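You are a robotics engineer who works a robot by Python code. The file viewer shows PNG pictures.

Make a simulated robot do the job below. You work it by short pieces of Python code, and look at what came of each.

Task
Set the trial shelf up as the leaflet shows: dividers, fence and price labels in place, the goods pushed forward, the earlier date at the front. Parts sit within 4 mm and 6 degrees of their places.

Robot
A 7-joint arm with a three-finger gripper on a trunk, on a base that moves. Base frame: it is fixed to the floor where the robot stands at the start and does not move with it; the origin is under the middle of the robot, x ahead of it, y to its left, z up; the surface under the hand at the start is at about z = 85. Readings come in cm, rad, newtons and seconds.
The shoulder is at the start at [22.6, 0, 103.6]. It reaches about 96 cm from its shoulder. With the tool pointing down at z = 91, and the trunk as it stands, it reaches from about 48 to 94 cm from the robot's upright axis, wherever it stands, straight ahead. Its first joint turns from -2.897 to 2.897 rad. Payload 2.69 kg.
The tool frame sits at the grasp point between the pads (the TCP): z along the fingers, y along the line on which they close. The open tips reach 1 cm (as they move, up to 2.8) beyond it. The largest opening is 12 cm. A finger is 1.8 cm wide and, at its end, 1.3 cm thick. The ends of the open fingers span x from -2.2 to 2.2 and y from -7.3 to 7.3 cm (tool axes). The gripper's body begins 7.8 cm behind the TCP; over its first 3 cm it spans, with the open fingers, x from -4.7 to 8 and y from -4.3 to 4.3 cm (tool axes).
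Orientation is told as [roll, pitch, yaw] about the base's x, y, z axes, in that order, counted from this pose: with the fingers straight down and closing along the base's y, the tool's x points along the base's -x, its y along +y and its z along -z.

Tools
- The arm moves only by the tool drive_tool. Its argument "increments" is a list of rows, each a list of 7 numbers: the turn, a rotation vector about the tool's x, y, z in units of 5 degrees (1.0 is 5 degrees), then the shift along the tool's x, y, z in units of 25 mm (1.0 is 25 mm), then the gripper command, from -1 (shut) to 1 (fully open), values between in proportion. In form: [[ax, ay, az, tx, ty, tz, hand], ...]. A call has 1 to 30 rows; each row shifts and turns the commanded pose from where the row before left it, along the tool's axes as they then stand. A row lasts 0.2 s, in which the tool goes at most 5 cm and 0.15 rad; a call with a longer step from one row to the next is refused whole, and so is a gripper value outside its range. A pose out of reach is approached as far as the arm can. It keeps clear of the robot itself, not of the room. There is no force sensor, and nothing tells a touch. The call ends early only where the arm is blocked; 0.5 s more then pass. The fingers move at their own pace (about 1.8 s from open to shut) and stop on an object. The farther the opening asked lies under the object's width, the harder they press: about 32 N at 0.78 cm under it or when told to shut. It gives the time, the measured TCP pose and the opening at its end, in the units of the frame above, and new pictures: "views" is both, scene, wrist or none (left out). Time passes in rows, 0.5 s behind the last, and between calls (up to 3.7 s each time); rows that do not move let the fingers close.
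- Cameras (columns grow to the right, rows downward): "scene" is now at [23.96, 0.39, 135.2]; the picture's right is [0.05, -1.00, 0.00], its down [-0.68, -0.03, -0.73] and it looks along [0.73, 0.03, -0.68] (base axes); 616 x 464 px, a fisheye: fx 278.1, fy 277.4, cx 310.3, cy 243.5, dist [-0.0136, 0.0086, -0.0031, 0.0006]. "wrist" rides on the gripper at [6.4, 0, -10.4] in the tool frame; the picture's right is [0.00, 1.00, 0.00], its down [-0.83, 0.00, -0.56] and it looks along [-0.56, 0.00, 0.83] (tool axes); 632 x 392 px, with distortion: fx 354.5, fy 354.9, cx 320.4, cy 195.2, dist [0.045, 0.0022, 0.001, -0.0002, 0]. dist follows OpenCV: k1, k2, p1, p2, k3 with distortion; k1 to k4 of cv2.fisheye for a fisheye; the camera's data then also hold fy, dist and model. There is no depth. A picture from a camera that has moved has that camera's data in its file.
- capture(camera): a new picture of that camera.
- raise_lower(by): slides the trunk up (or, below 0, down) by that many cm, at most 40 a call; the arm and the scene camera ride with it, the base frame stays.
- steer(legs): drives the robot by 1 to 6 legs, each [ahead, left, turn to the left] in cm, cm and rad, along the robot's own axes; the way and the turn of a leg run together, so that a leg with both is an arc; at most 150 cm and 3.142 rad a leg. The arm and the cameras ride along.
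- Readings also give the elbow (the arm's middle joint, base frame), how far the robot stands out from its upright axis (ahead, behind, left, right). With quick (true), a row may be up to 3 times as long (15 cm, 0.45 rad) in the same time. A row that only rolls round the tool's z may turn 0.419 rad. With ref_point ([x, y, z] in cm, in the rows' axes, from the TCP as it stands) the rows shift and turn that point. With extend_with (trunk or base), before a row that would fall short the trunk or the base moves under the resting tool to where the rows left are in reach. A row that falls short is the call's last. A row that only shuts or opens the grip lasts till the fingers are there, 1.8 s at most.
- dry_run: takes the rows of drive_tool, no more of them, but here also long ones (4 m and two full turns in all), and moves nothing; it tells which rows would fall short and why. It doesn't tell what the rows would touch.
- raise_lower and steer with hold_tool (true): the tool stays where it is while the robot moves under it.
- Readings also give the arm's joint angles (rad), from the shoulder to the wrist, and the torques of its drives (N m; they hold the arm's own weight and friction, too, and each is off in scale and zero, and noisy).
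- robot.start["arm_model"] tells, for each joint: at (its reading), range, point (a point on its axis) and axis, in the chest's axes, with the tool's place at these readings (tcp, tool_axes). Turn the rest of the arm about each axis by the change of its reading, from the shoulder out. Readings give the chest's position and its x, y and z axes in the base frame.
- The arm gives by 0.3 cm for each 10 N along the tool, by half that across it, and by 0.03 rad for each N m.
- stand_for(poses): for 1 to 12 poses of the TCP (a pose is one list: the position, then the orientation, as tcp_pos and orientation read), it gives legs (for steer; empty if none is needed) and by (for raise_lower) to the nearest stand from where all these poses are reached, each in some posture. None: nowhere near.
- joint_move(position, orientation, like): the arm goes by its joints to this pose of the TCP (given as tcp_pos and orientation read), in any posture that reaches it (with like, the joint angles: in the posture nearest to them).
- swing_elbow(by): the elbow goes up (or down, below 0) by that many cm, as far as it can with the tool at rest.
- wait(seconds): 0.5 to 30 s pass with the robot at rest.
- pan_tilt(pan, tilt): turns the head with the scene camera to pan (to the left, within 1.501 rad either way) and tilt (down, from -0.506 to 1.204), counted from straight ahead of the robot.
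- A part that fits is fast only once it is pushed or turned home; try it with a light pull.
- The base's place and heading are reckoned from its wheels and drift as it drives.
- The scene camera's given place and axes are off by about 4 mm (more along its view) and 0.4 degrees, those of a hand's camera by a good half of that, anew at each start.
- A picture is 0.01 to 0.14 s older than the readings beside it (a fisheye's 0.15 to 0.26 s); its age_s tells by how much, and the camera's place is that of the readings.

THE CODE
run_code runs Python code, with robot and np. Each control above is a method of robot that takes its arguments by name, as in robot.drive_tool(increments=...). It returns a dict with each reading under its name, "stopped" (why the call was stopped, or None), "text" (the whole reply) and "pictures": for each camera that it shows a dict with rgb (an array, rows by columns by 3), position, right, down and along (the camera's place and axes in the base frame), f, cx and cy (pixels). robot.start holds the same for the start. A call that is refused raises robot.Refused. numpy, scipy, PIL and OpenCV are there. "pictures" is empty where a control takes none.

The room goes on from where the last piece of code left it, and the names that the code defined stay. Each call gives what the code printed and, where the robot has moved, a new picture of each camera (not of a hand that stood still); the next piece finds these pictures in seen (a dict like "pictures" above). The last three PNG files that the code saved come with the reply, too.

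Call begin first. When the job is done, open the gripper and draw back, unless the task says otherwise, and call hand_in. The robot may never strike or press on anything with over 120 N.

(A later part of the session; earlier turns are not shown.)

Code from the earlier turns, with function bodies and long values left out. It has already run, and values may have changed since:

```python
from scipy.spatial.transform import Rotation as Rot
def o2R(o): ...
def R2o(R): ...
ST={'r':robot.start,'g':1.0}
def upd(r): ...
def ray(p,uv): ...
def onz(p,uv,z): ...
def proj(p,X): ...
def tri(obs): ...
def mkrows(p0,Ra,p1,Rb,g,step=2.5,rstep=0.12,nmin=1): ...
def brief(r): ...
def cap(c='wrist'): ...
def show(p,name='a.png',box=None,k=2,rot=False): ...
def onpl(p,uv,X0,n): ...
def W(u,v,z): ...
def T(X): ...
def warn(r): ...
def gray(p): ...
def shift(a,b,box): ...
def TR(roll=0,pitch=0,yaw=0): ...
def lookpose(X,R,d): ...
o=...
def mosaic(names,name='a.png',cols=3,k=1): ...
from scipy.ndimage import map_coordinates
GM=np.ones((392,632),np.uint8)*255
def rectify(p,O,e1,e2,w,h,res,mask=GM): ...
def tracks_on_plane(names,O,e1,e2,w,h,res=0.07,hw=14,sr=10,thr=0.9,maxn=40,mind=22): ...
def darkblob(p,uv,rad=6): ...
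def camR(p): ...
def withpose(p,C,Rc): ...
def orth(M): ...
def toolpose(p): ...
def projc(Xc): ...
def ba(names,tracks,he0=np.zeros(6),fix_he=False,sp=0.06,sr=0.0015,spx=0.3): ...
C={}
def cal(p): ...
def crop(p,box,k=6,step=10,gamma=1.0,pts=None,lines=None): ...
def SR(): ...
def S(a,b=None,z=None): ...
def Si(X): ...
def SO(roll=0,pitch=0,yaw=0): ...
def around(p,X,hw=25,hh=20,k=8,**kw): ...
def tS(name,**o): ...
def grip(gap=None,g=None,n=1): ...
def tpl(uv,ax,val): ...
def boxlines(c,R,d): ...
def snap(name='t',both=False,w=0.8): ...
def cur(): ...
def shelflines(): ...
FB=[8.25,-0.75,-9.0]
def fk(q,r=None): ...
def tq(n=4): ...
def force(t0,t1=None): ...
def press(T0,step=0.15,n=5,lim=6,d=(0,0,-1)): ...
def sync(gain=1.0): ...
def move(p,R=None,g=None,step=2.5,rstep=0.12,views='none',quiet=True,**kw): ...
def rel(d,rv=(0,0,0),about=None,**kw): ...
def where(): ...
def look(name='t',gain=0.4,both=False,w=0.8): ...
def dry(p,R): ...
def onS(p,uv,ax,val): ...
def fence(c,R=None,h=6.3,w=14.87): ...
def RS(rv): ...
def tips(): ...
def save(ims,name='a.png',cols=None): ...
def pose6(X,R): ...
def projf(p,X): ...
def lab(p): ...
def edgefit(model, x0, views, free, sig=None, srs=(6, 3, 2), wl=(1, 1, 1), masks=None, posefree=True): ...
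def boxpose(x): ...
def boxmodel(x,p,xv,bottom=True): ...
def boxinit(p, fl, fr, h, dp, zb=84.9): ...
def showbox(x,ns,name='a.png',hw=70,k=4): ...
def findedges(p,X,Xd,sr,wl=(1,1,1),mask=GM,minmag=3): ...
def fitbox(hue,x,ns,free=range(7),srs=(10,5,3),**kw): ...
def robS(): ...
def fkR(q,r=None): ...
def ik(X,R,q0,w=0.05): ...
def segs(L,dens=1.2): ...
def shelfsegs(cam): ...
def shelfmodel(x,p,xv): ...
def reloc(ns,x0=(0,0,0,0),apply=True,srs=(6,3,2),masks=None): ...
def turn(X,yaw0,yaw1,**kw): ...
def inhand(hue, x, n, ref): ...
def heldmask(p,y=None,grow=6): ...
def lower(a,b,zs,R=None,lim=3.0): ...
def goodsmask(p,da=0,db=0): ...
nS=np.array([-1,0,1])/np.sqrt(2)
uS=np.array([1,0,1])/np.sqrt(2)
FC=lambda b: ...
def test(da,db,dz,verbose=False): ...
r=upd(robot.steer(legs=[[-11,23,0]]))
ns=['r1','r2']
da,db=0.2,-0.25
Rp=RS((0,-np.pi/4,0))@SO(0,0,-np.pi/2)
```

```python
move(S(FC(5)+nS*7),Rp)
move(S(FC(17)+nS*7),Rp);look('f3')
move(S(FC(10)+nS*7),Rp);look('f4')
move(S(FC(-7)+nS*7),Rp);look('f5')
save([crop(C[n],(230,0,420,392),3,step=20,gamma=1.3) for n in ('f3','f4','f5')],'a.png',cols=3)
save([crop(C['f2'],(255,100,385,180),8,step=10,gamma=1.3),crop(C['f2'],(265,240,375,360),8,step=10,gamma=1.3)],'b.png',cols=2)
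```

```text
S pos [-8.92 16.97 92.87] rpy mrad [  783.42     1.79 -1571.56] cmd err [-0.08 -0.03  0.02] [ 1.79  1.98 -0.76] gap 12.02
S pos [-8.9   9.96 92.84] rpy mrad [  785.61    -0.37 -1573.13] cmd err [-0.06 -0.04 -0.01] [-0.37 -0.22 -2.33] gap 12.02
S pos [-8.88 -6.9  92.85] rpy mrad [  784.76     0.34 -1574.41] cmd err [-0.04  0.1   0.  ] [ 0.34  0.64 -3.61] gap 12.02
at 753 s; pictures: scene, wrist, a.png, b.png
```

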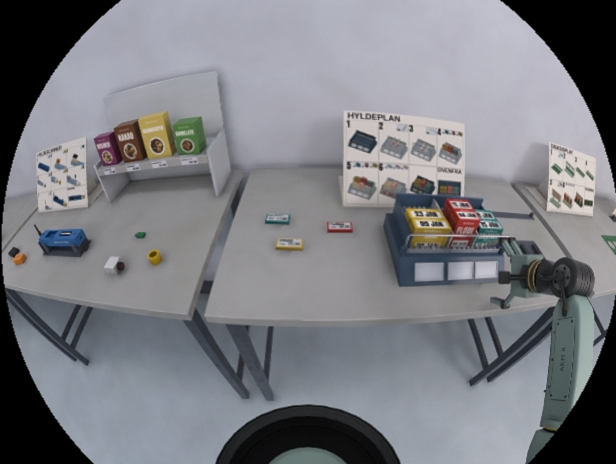

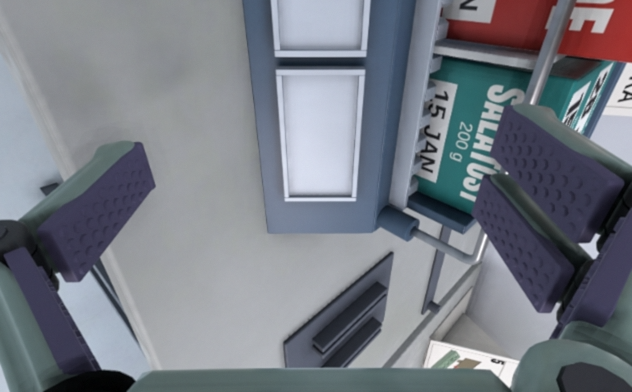

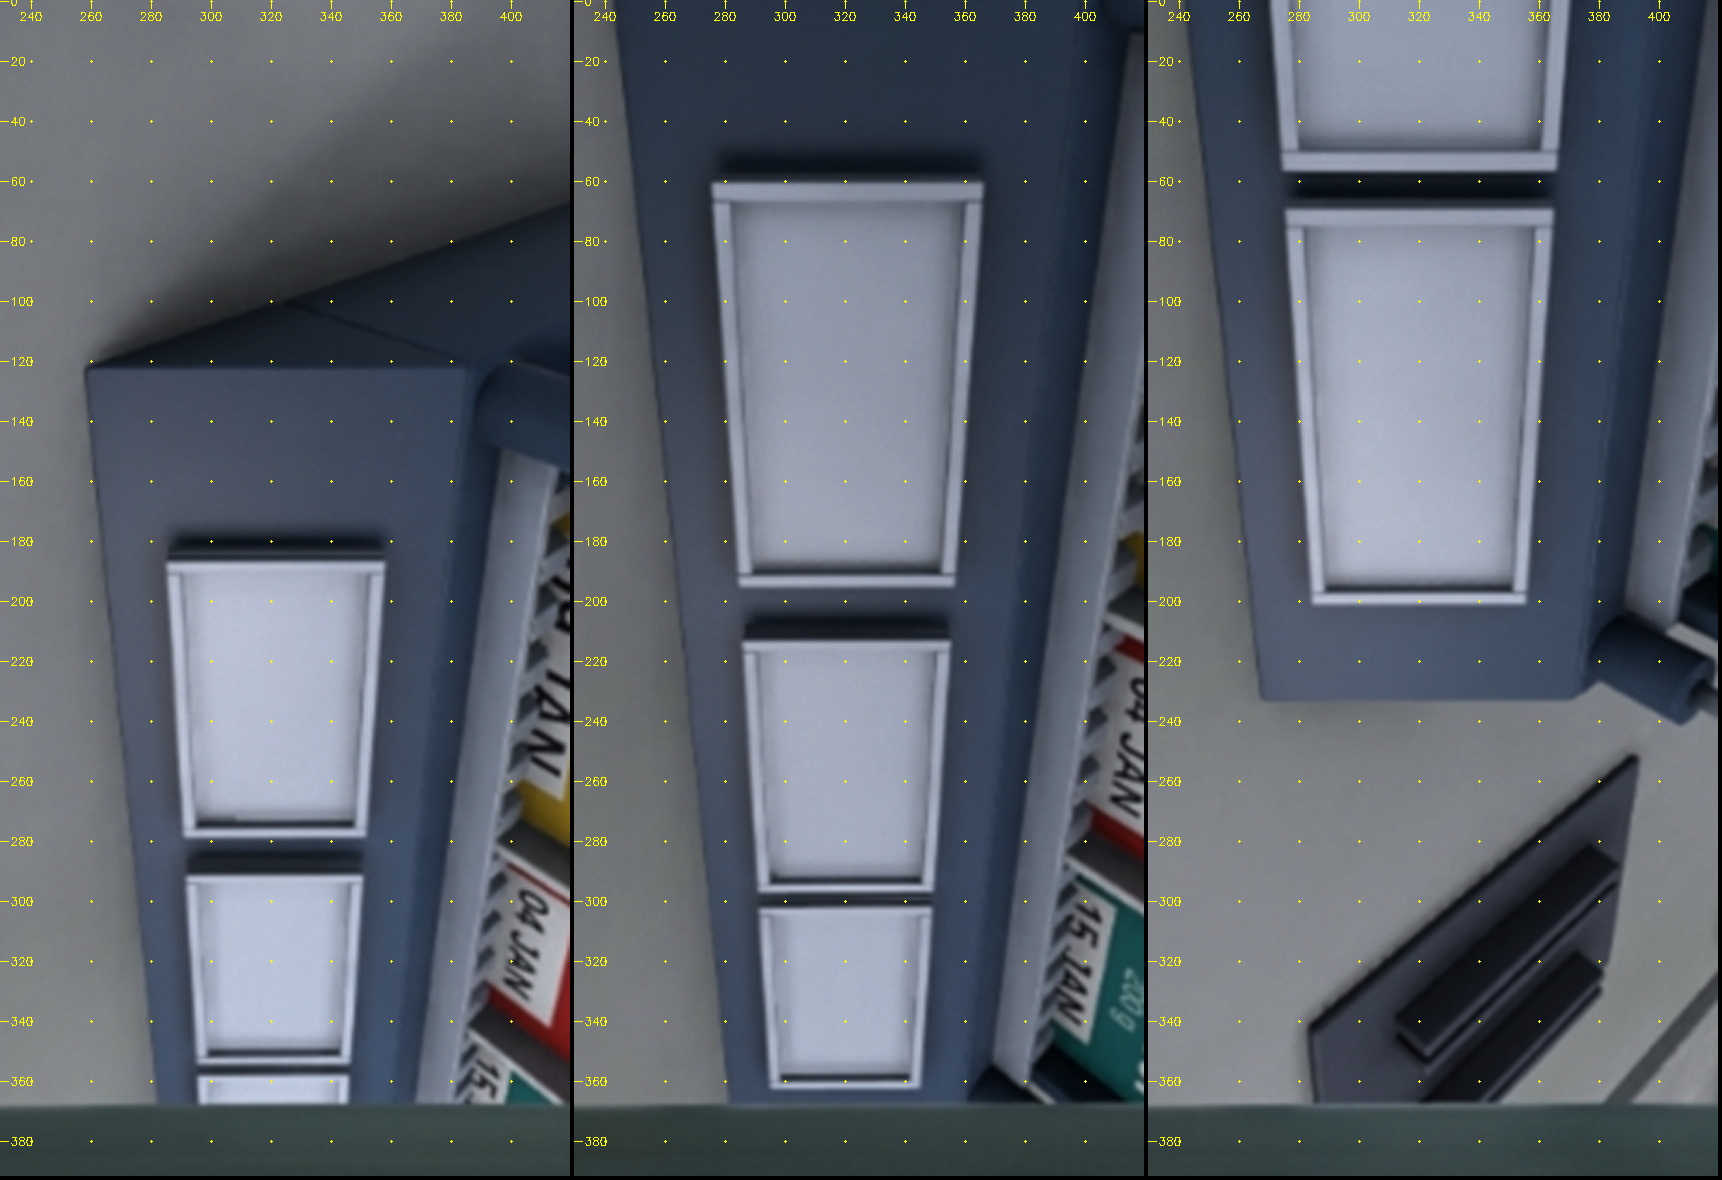

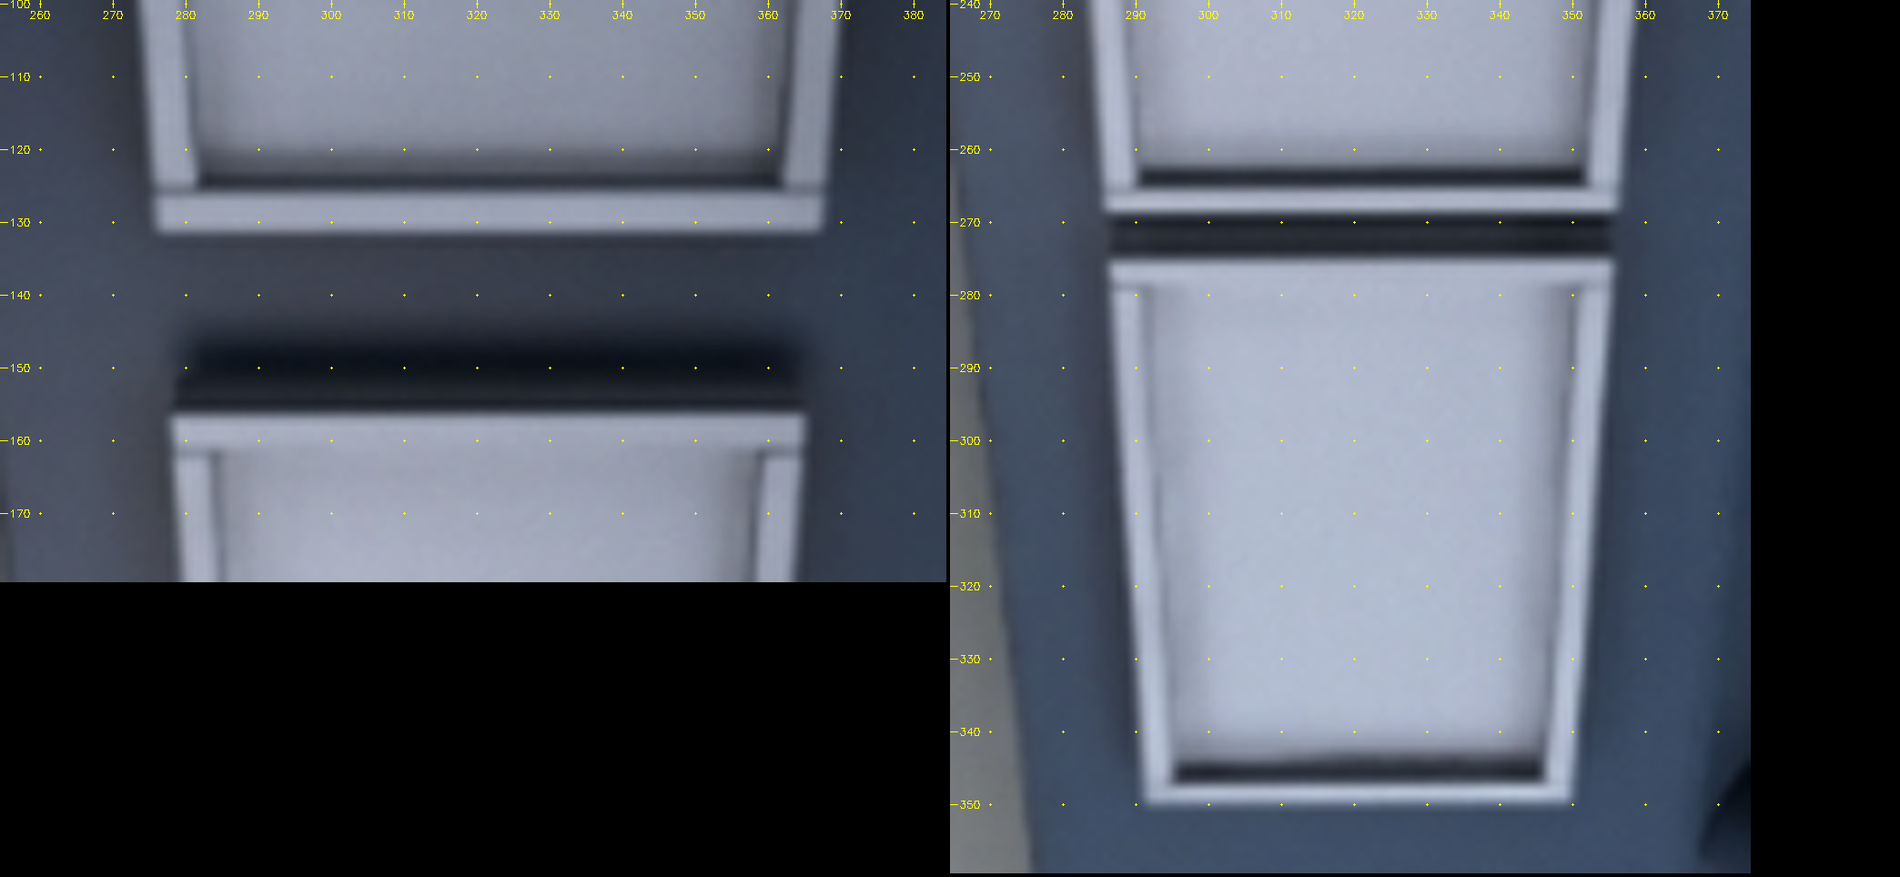

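```python
def Fp(u,b,n): return S(FC(b)+u*uS+n*nS)
def Fi(X):
    s=Si(X);d=s-FC(0);return np.array([d@uS,s[1],d@nS])
def onF(p,uv,n): return Fi(onpl(p,uv,Fp(0,0,n),SR()@nS)[0])
def framemodel(x,p,xv):
    # du, dn, db0,db1,db2, W, L, yaw
    Ps=[];Ds=[]
    for k,c in enumerate(FB):
        for s in (-1,1):
            for t in np.linspace(-0.45,0.45,10):
                b=c+x[2+k]+t*x[6];Ps.append(Fp(x[0]+s*x[5]/2+x[7]*b,b,x[1]));Ds.append(SR()[:,1])
            for t in np.linspace(-0.4,0.4,7):
                b=c+x[2+k]+s*x[6]/2;Ps.append(Fp(x[0]+t*x[5]+x[7]*b,b,x[1]));Ds.append(SR()@uS)
    return np.array(Ps),np.array(Ds)
xf,d=edgefit(framemodel,[0.15,0,0.05,0.05,0.05,4.3,7.7,0],[C[n] for n in ('f1','f2','f3','f4','f5')],range(8),srs=(2,2,1.5))
print(np.round(d,4))
p=C['f2'];n0=xf[1]
for nm,uv in (('Y outer BR',(275.8,131.2)),('Y outer TR',(367.5,131.2)),('Y inner BR',(281.5,125.6)),('Y inner TR',(362,125.6)),('R outer BL',(278,156.3)),('R outer TL',(365,156.3)),('R inner BL',(283.3,161.3)),('R inner TL',(359.5,161.3)),('R inner BR',(290.2,265.2)),('R inner TR',(352,265.2)),('R outer BR',(285.7,268.5))):
    print(nm,onF(p,uv,n0))
for n in (-0.2,-0.3,-0.4,-0.5): print(n,onF(p,(320,262.3),n0+n),onF(p,(320,343.7),n0+n),onF(p,(320,347),n0))
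```

```text
fit [0.16, -0.113, 0.046, 0.051, 0.051, 4.284, 7.702, -0.001] n [85, 89, 77, 102, 47] med [0.07, 0.11, 0.13, 0.11, 0.06]
[[-0.01 -0.01 -0.02  0.    0.   -0.  ]
 [-0.01  0.   -0.01  0.   -0.    0.  ]
 [-0.01  0.02 -0.03  0.    0.   -0.  ]
 [ 0.   -0.03  0.02  0.   -0.    0.  ]
 [ 0.03  0.    0.04 -0.   -0.    0.  ]]
Y outer BR [-1.97  4.44 -0.11]
Y outer TR [ 2.32  4.45 -0.11]
Y inner BR [-1.69  4.72 -0.11]
Y inner TR [ 2.04  4.73 -0.11]
R outer BL [-1.96  3.13 -0.11]
R outer TL [ 2.3   3.13 -0.11]
R inner BL [-1.71  2.85 -0.11]
R inner TL [ 2.05  2.86 -0.11]
R inner BR [-1.68 -4.26 -0.11]
R inner TR [ 2.06 -4.26 -0.11]
R outer BR [-1.96 -4.54 -0.11]
-0.2 [ 0.12 -4.22 -0.31] [  0.15 -12.4   -0.31] [  0.15 -12.49  -0.11]
-0.3 [ 0.12 -4.32 -0.41] [  0.15 -12.55  -0.41] [  0.15 -12.49  -0.11]
-0.4 [ 0.12 -4.42 -0.51] [  0.15 -12.7   -0.51] [  0.15 -12.49  -0.11]
-0.5 [ 0.12 -4.51 -0.61] [  0.15 -12.85  -0.61] [  0.15 -12.49  -0.11]
at 753 s; pictures: none, as the robot has not moved
```

```python
U0,N0,B0=0.165,-0.11,0.05
move(S(FC(-7)+nS*14),Rp)
move(S(-13,15,100),Rp)
move(S(-2,36,100),SO(0,0,-np.pi/2))
move(S(7.9,45,94),SO(0,0,-np.pi/2));look('y1');print(ST['r']['joint angles'],Si(ST['r']['elbow']))
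move(S(9,43,94),SO(0,0,-0.5));look('y2')
def scrmodel(x,p,xv):
    c0,R0=LBL['pose'];R=R0@Rot.from_rotvec(x[3:6]).as_matrix();c=c0+R0@x[:3];Ps=[];Ds=[]
    for s in (-1,1):
        for t in np.linspace(-0.45,0.45,16): Ps.append(c+R@[s*x[6]/2,t*x[7],0]);Ds.append(R[:,1])
        for t in np.linspace(-0.4,0.4,10): Ps.append(c+R@[t*x[6],s*x[7]/2,0]);Ds.append(R[:,0])
    return np.array(Ps),np.array(Ds)
LBL={'W':2.83,'L':6.0}
def fitscr(c,R,ns,free=(0,1,5),srs=(4,2,2),**kw):
    LBL['pose']=(c,R)
    x,d=edgefit(scrmodel,[0,0,0,0,0,0,LBL['W'],LBL['L']],[C[n] for n in ns],free,srs=srs,**kw)
    return c+R@x[:3],R@Rot.from_rotvec(x[3:6]).as_matrix(),x
def scrlines(c,R,body=True):
    L=[np.array([c+R@[i*LBL['W']/2,j*LBL['L']/2,0] for i,j in ((-1,-1),(1,-1),(1,1),(-1,1),(-1,-1))])]
    if body: L+=[(l,(0,255,0)) for l in boxlines(c-R[:,2]*0.6,R,(3.44,6.8,1.2))]
    return L
def showscr(c,R,ns,name='a.png',hw=90,k=4,extra=[]):
    save([around(C[n],c,hw,hw,k=k,step=20,gamma=0.9,lines=scrlines(c,R)+extra) for n in ns],name,min(len(ns),3))
cY,RY=S(7.9,42.1,86.18),SR()@Rot.from_euler('z',-0.031).as_matrix()
showscr(cY,RY,['y1','y2'])
```

```text
S pos [ 7.83 44.93 94.03] rpy mrad [    0.12    -3.48 -1571.84] cmd err [-0.07 -0.07  0.03] [-3.48 -0.12 -1.05] gap 12.02
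[0.651, 1.871, -1.515, 1.562, -1.272, 1.63, -0.644] [-16.41  18.52 114.44]
S pos [ 9.   42.98 94.08] rpy mrad [   0.82    4.04 -495.38] cmd err [ 0.   -0.02  0.08] [2.65 3.16 4.62] gap 12.02
at 764 s; pictures: scene, wrist, a.png
```

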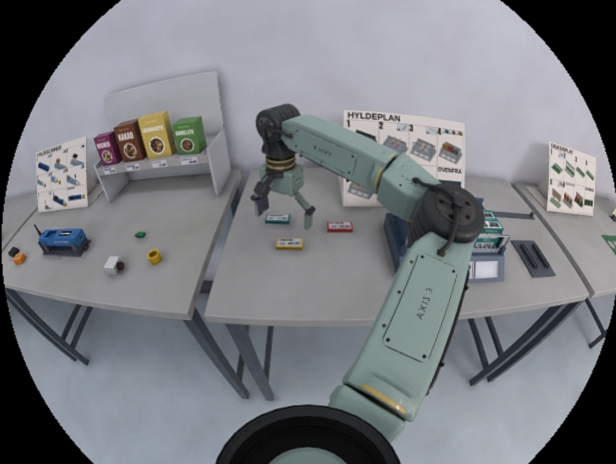

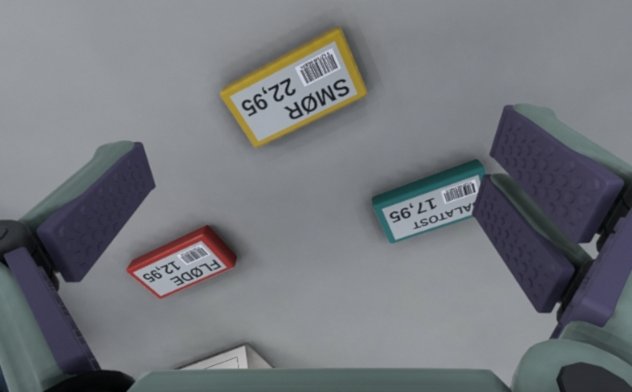

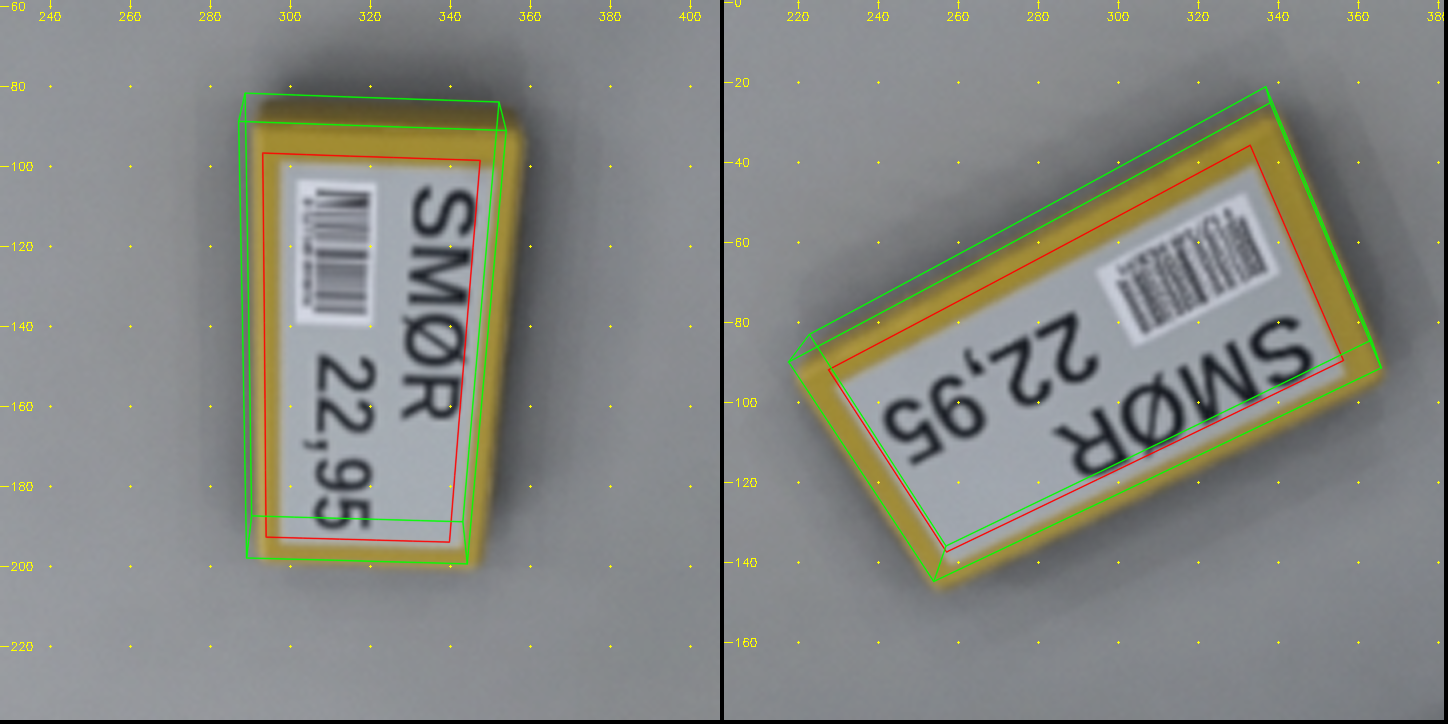

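```python
cY,RY,x=fitscr(S(8.12,42.05,86.18),RY,['y1','y2'],free=(0,1,2,5,6,7),srs=(2,2,1.5));print(Si(cY),Rot.from_matrix(SR().T@RY).as_rotvec())
showscr(cY,RY,['y1','y2'])
yw=Rot.from_matrix(SR().T@RY).as_rotvec()[2];s=Si(cY)
Rg=SO(0,0,-np.pi/2+yw)
move(S(s[0],s[1],92),Rg);grip(5.0);look('y3')
move(S(s[0],s[1],89.8),Rg,step=1);look('y4')
save([crop(C[n],(150,0,500,392),2,step=20,gamma=0.9,lines=scrlines(cY,RY)) for n in ('y3','y4')],'b.png',cols=2)
```

```text
fit [-0.028, 0.001, 0.107, 0.0, 0.0, -0.001, 2.811, 5.995] n [52, 52] med [0.06, 0.07]
[ 8.09 42.05 86.29] [ 0.    0.   -0.03]
gap 4.95 tcp [ 8.01 42.07 91.9 ]
S pos [ 8.02 42.   91.97] rpy mrad [    1.       0.32 -1604.92] cmd err [-0.07 -0.05 -0.03] [ 0.29 -1.01 -2.31] gap 4.99
S pos [ 7.97 41.95 89.89] rpy mrad [    1.56     0.18 -1604.36] cmd err [-0.12 -0.11  0.09] [ 0.13 -1.57 -1.75] gap 4.99
at 771 s; pictures: scene, wrist, a.png, b.png
```

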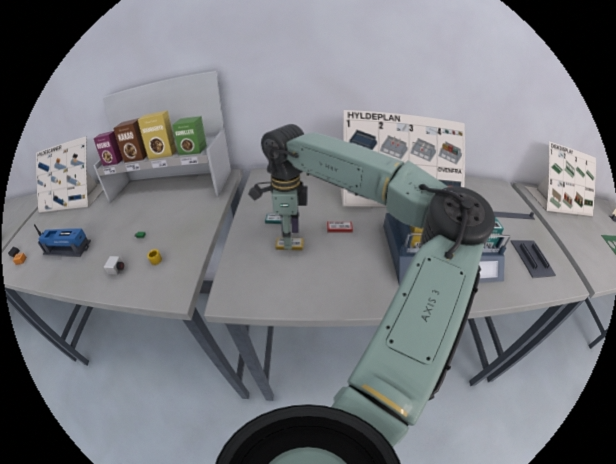

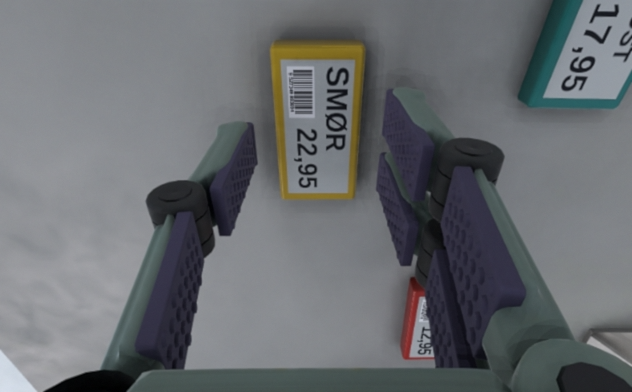

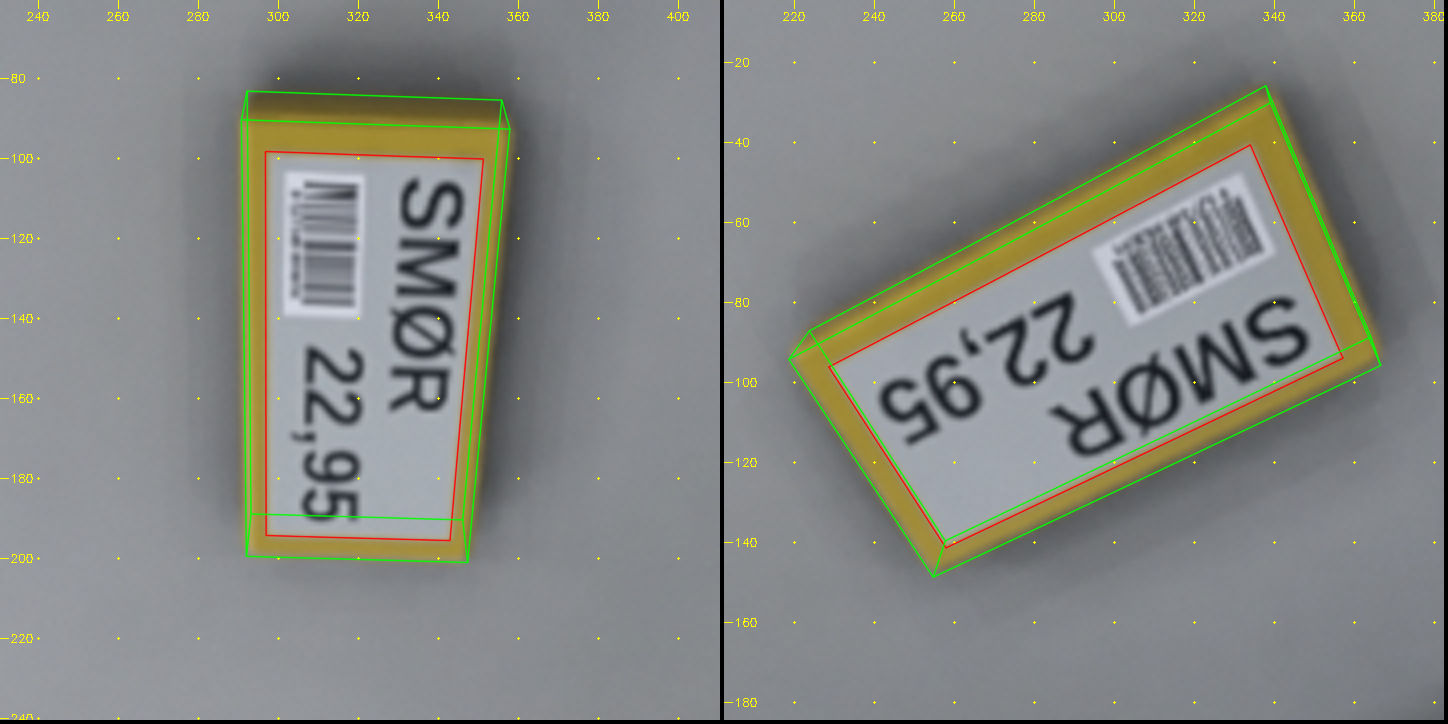

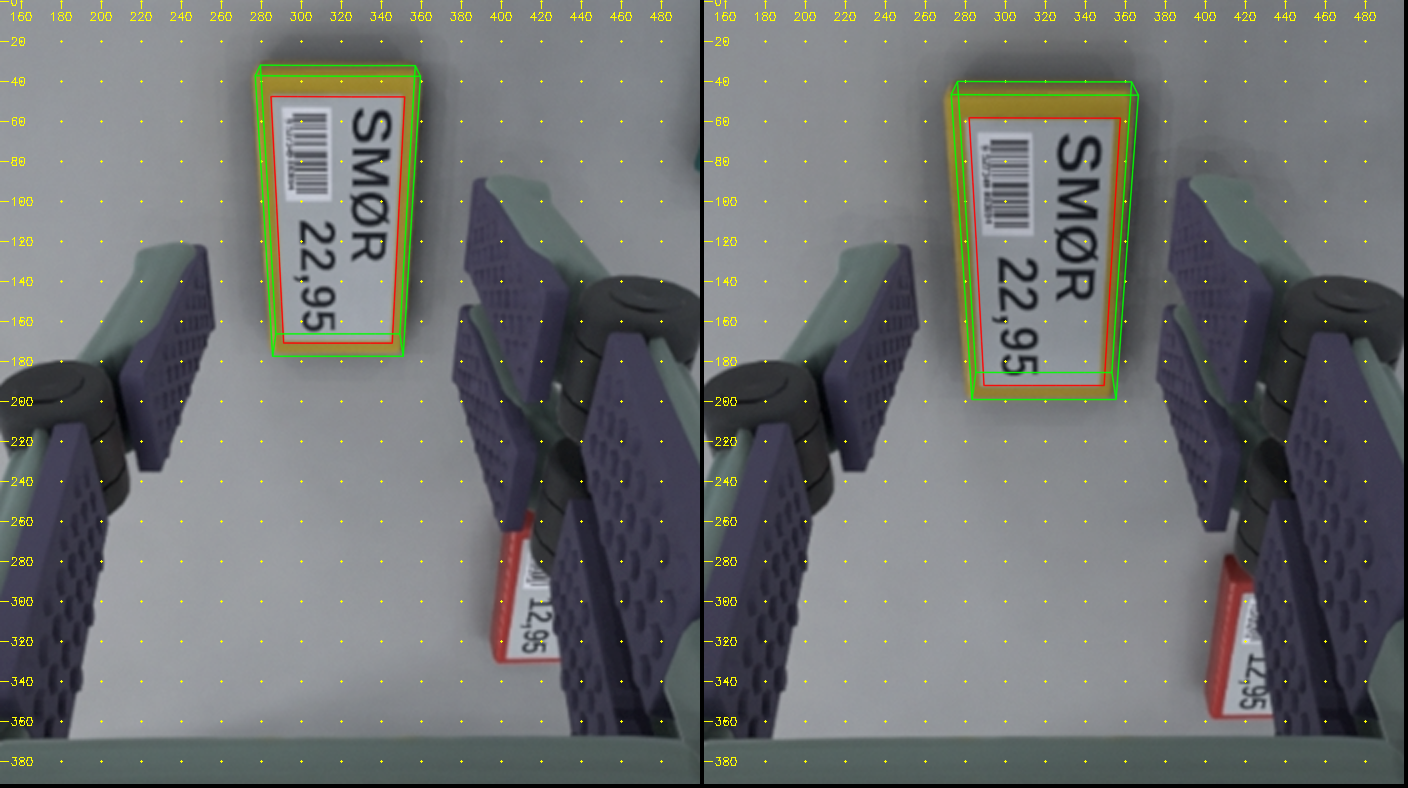

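```python
LBL['W']=2.81
ONES=np.ones_like(GM)
def intool(c,R,n):
    t,Rt=C[n]['T'];ct=Rt.T@(c-t);Rl=Rt.T@R
    # nominal: label x (up the text) = tool y, label y = tool x, label z = -tool z
    rv=Rot.from_matrix(Rl@np.array([[0,1,0],[1,0,0],[0,0,-1.]]).T).as_rotvec()
    print('label top centre in tool',np.round(ct,3),'rot mrad',np.round(rv*1000,1));return ct,Rl
def fit1(c,R,n,free=(0,1,2,5),srs=(3,2,1.5)):
    c,R,x=fitscr(c,R,[n],free=free,srs=srs,masks=[ONES],posefree=False);return c,R
for n in ('y3','y4'):
    c,R=fit1(cY,RY,n);print(Si(c));intool(c,R,n)
move(S(8.05,42.05,88.45),Rg,step=0.5);look('y5')
c,R=fit1(cY,RY,'y5');print(Si(c));intool(c,R,'y5')
save([crop(C[n],(200,0,450,280),3,step=20,gamma=0.9,lines=scrlines(c,R)) for n in ('y5',)],'b.png',cols=2)
```

```text
fit [-0.02, 0.032, -0.04, 0.0, 0.0, -0.001, 2.81, 6.0] n [52] med [0.05]
[ 8.07 42.08 86.25]
label top centre in tool [0.08 0.04 5.72] rot mrad [ 1.  -0.3 -1.7]
fit [-0.097, -0.011, 0.031, 0.0, 0.0, 0.0, 2.81, 6.0] n [52] med [0.05]
[ 7.99 42.04 86.32]
label top centre in tool [0.1  0.02 3.57] rot mrad [ 1.6 -0.2 -2.1]
S pos [ 8.07 42.05 88.48] rpy mrad [    1.56     0.77 -1604.58] cmd err [ 0.02 -0.    0.03] [ 0.72 -1.59 -1.96] gap 4.99
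fit [0.002, 0.071, -0.044, 0.0, 0.0, -0.0, 2.81, 6.0] n [52] med [0.03]
[ 8.1  42.12 86.24]
label top centre in tool [0.07 0.02 2.24] rot mrad [ 1.6 -0.8 -1.8]
at 772 s; pictures: scene, wrist, b.png
```

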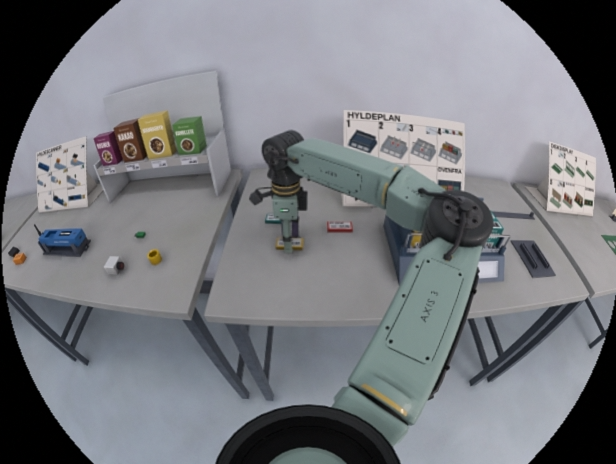

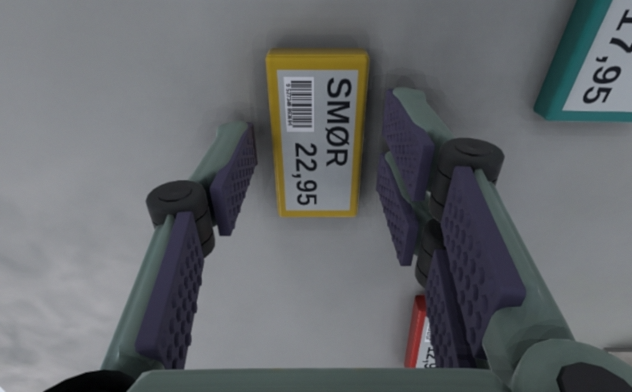

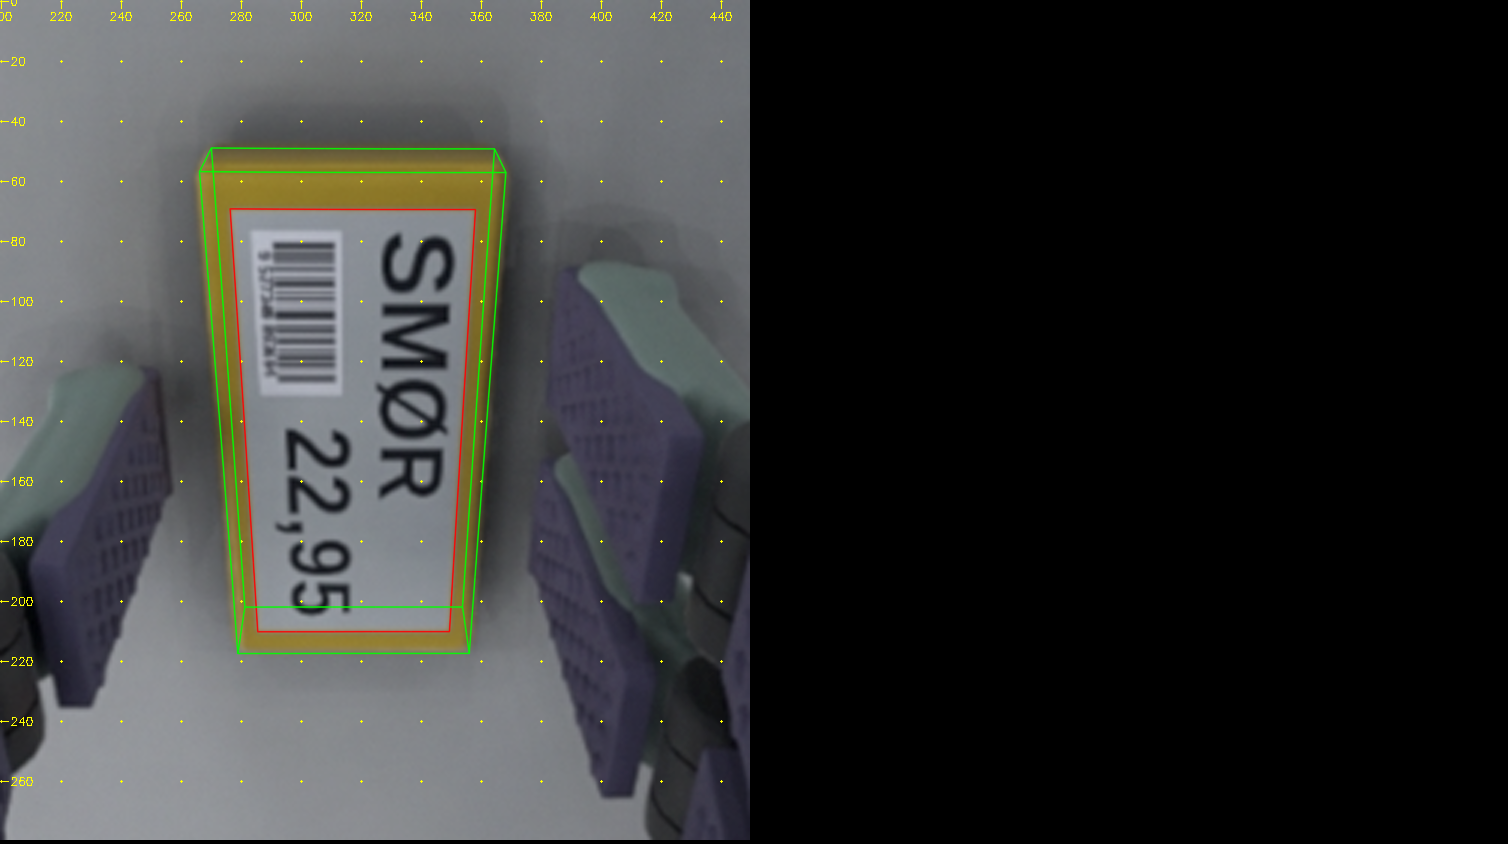

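```python
rel((0,0,-0.12),step=0.2)
grip(3.8);grip(2.85,n=2);look('y6',0)
c,R=fit1(c,R,'y6',free=range(6));print(Si(c));ct,Rl=intool(c,R,'y6')
rel((0,0,2.0),step=0.4);look('y7')
def frm(ct,Rl,n): t,Rt=C[n]['T'];return t+Rt@ct,Rt@Rl
c2,R2=fit1(*frm(ct,Rl,'y7'),'y7',free=range(6));ct2,Rl2=intool(c2,R2,'y7')
save([crop(C['y6'],(200,0,450,280),3,step=20,gamma=0.9,lines=scrlines(c,R)),crop(C['y7'],(200,0,450,280),3,step=20,gamma=0.9,lines=scrlines(c2,R2))],'b.png',cols=2)
```

```text
gap 3.77 tcp [ 8.04 42.18 88.33]
gap 3.6 tcp [ 8.04 42.18 88.33]
S pos [ 8.03 42.11 88.34] rpy mrad [    1.04    -1.12 -1605.15] cmd err [-0.03  0.06 -0.01] [-1.45 -0.37 -1.75] gap 3.6
fit [-0.029, 0.053, -0.028, -0.002, -0.0, 0.002, 2.81, 6.0] n [52] med [0.04]
[ 8.07 42.18 86.22]
label top centre in tool [0.07 0.03 2.12] rot mrad [ 0.8 -1.2 -4. ]
S pos [ 7.98 41.98 90.34] rpy mrad [    1.76    -0.21 -1604.48] cmd err [-0.08 -0.07 -0.  ] [-0.55 -1.12 -1.08] gap 3.6
fit [0.0, 0.001, 0.003, 0.0, 0.001, -0.0, 2.81, 6.0] n [52] med [0.03]
label top centre in tool [0.07 0.03 2.12] rot mrad [ 1.3 -0.8 -3.9]
at 778 s; pictures: scene, wrist, b.png
```

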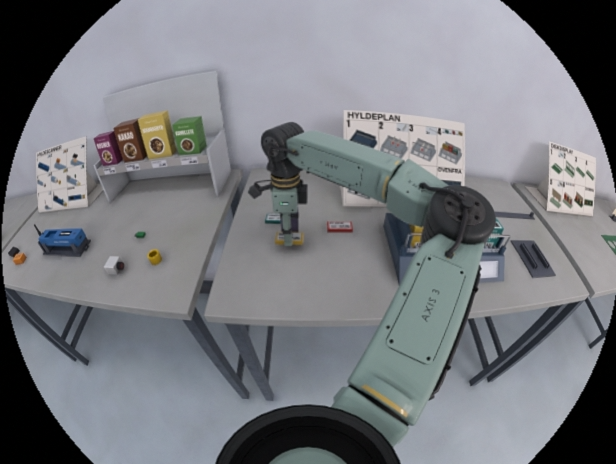

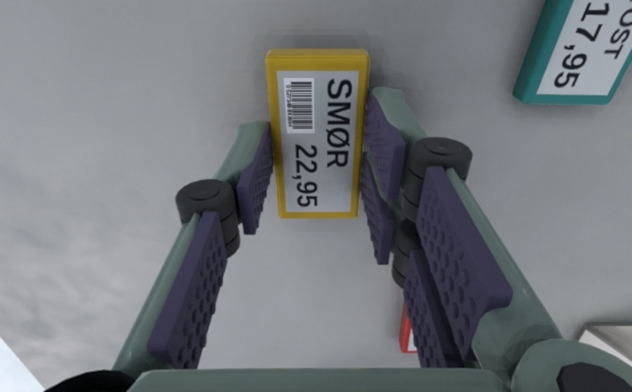

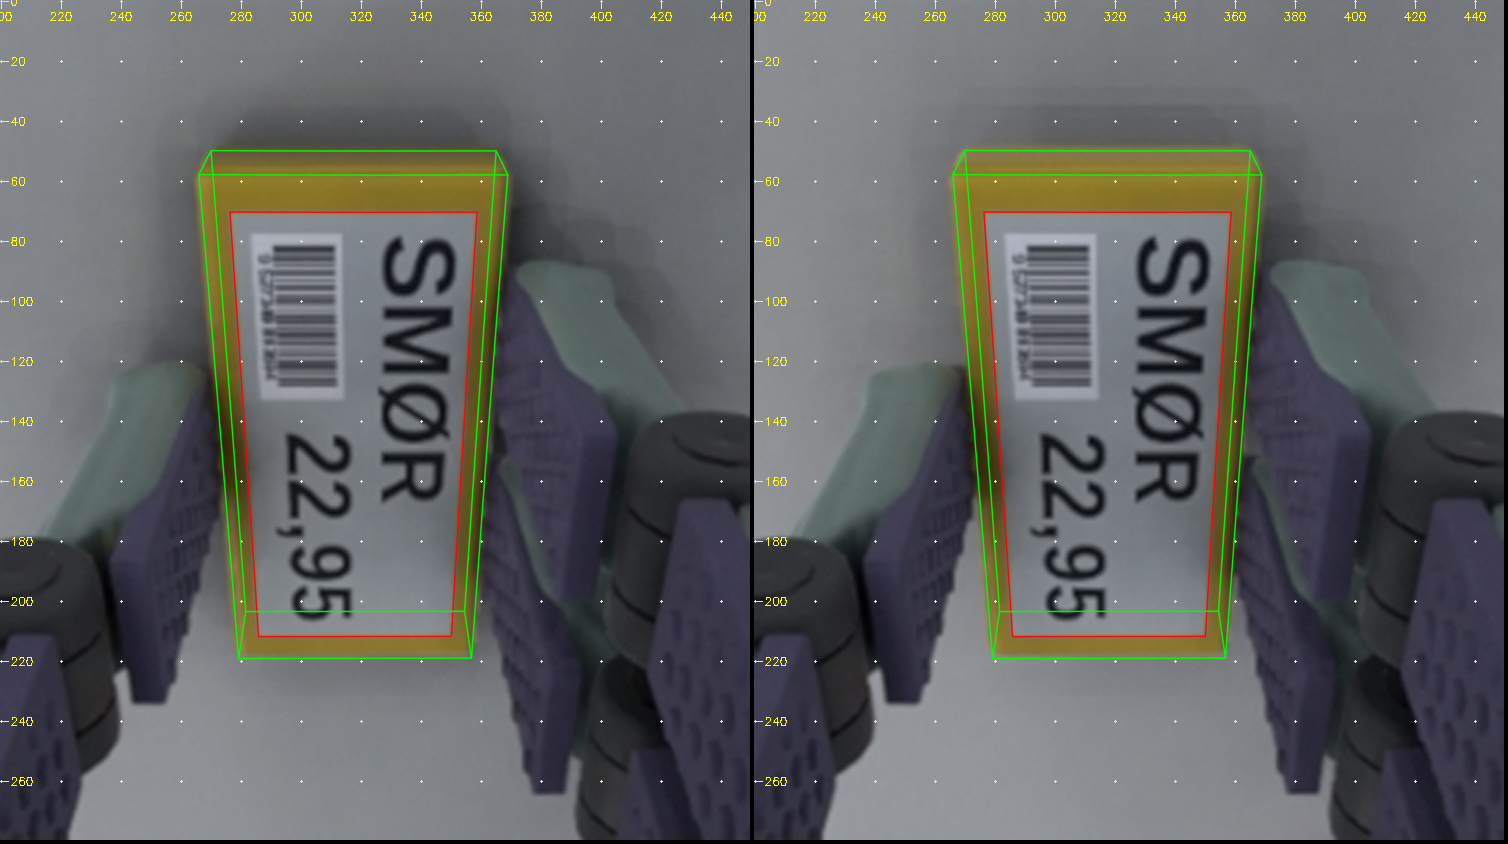

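```python
cc,RR=fit1(cY,RY,'y5')
p=C['y5'];L=lab(p)
def prof(p,c,R,ax,rng,other,z=0):
    ts=np.arange(*rng,0.02);out=0
    for o in other:
        P=np.array([c+R@([t,o,z] if ax==0 else [o,t,z]) for t in ts]);u=projf(p,P)
        out=out+np.stack([map_coordinates(lab(p)[...,k],[u[:,1],u[:,0]],order=1) for k in range(3)],1)
    return ts,out/len(other)
import matplotlib;matplotlib.use('Agg');import matplotlib.pyplot as plt
fig,ax=plt.subplots(2,2,figsize=(14,9))
ts,o=prof(p,cc,RR,0,(-2.2,2.2),np.linspace(2.75,2.95,3));ax[0,0].plot(ts,o);ax[0,0].grid();ax[0,0].set_xticks(np.arange(-2.2,2.3,0.2));ax[0,0].tick_params(axis='x',labelsize=7)
ts,o=prof(p,cc,RR,1,(-4,4),np.linspace(1.2,1.3,3));ax[0,1].plot(ts,o);ax[0,1].grid()
Rf=SR()@np.stack([uS,[0,1,0],nS],1)
p=C['f2'];ts,o=prof(p,Fp(U0,8.25+B0,N0),Rf,0,(-2.5,2.5),np.linspace(-2.5,2,10));ax[1,0].plot(ts,o[:,0]);ax[1,0].grid();ax[1,0].set_xticks(np.arange(-2.4,2.5,0.2));ax[1,0].tick_params(axis='x',labelsize=7)
p=C['f4'];ts,o=prof(p,Fp(U0,8.25+B0,N0),Rf,1,(-4.2,4.2),np.linspace(-2.05,-1.95,3));ax[1,1].plot(ts,o[:,0]);ax[1,1].grid()
plt.tight_layout();plt.savefig('a.png');plt.close()
```

```text
fit [0.002, 0.071, -0.044, 0.0, 0.0, -0.0, 2.81, 6.0] n [52] med [0.03]
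Traceback (most recent call last):
  File "code115", line 9, in <module>
    import matplotlib;matplotlib.use('Agg');import matplotlib.pyplot as plt
    ^^^^^^^^^^^^^^^^^
ModuleNotFoundError: No module named 'matplotlib'
at 778 s; pictures: none, as the robot has not moved
```

```python
np.set_printoptions(linewidth=220,suppress=True)
def pr(ts,o,k,lo,hi,st=2):
    m=(ts>=lo)&(ts<=hi);print(' '.join('%.2f:%d'%(t,v) for t,v in list(zip(ts[m],o[m,k]))[::st]))
p=C['y5']
ts,o=prof(p,cc,RR,0,(-2.2,2.2),np.linspace(2.6,2.9,4),-0.15);pr(ts,o,2,-2.0,-1.3);pr(ts,o,2,1.3,2.0)
ts,o=prof(p,cc,RR,1,(-4,4),np.linspace(-1,1,5),-0.05);pr(ts,o,2,-3.8,-2.8);pr(ts,o,2,2.8,4)
Rf=SR()@np.stack([uS,[0,1,0],nS],1)
p=C['f2'];ts,o=prof(p,Fp(U0,8.25+B0,N0),Rf,0,(-2.5,2.5),np.linspace(-2.5,2,10));pr(ts,o,0,-2.3,-1.5);pr(ts,o,0,1.5,2.3)
p=C['f4'];ts,o=prof(p,Fp(U0,8.25+B0,N0),Rf,1,(-4.2,4.2),np.linspace(-1,1,5));pr(ts,o,0,-4.1,-3.1);pr(ts,o,0,3.1,4.1)
save([crop(C['y5'],(255,40,380,100),12,step=10,gamma=0.9),crop(C['y7'],(255,80,385,200),8,step=10,gamma=0.7)],'a.png',cols=1)
```

```text
-2.00:-1 -1.96:-1 -1.92:0 -1.88:0 -1.84:4 -1.80:14 -1.76:27 -1.72:38 -1.68:43 -1.64:44 -1.60:44 -1.56:44 -1.52:43 -1.48:38 -1.44:26 -1.40:11 -1.36:1 -1.32:-2
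1.30:-2 1.34:0 1.38:7 1.42:19 1.46:31 1.50:38 1.54:40 1.58:40 1.62:38 1.66:34 1.70:28 1.74:20 1.78:11 1.82:3 1.86:0 1.90:0 1.94:-1 1.98:-1
-3.80:-2 -3.76:-2 -3.72:-2 -3.68:-2 -3.64:-2 -3.60:-2 -3.56:-1 -3.52:0 -3.48:3 -3.44:9 -3.40:17 -3.36:26 -3.32:34 -3.28:39 -3.24:42 -3.20:42 -3.16:40 -3.12:35 -3.08:29 -3.04:20 -3.00:11 -2.96:4 -2.92:0 -2.88:-2 -2.84:-3
2.80:-4 2.84:-4 2.88:-4 2.92:0 2.96:8 3.00:24 3.04:37 3.08:42 3.12:43 3.16:43 3.20:44 3.24:44 3.28:44 3.32:44 3.36:43 3.40:42 3.44:40 3.48:36 3.52:29 3.56:24 3.60:20 3.64:16 3.68:9 3.72:2 3.76:0 3.80:0 3.84:-1 3.88:-1 3.92:-1 3.96:-1
-2.30:22 -2.26:22 -2.22:22 -2.18:26 -2.14:38 -2.10:49 -2.06:54 -2.02:55 -1.98:55 -1.94:55 -1.90:52 -1.86:47 -1.82:45 -1.78:47 -1.74:49 -1.70:49 -1.66:50 -1.62:52 -1.58:52 -1.54:53
1.50:50 1.54:49 1.58:48 1.62:47 1.66:45 1.70:43 1.74:41 1.78:39 1.82:37 1.86:39 1.90:47 1.94:52 1.98:52 2.02:52 2.06:52 2.10:48 2.14:37 2.18:26 2.22:22 2.26:21
-4.08:38 -4.04:39 -4.00:39 -3.96:39 -3.92:41 -3.88:44 -3.84:50 -3.80:58 -3.76:65 -3.72:71 -3.68:73 -3.64:72 -3.60:67 -3.56:60 -3.52:49 -3.48:41 -3.44:34 -3.40:36 -3.36:39 -3.32:43 -3.28:48 -3.24:53 -3.20:57 -3.16:61 -3.12:64
3.12:66 3.16:65 3.20:65 3.24:64 3.28:63 3.32:62 3.36:61 3.40:60 3.44:59 3.48:59 3.52:59 3.56:60 3.60:64 3.64:66 3.68:67 3.72:67 3.76:66 3.80:62 3.84:52 3.88:38 3.92:28 3.96:23 4.00:17 4.04:14 4.08:13
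at 778 s; pictures: a.png
```

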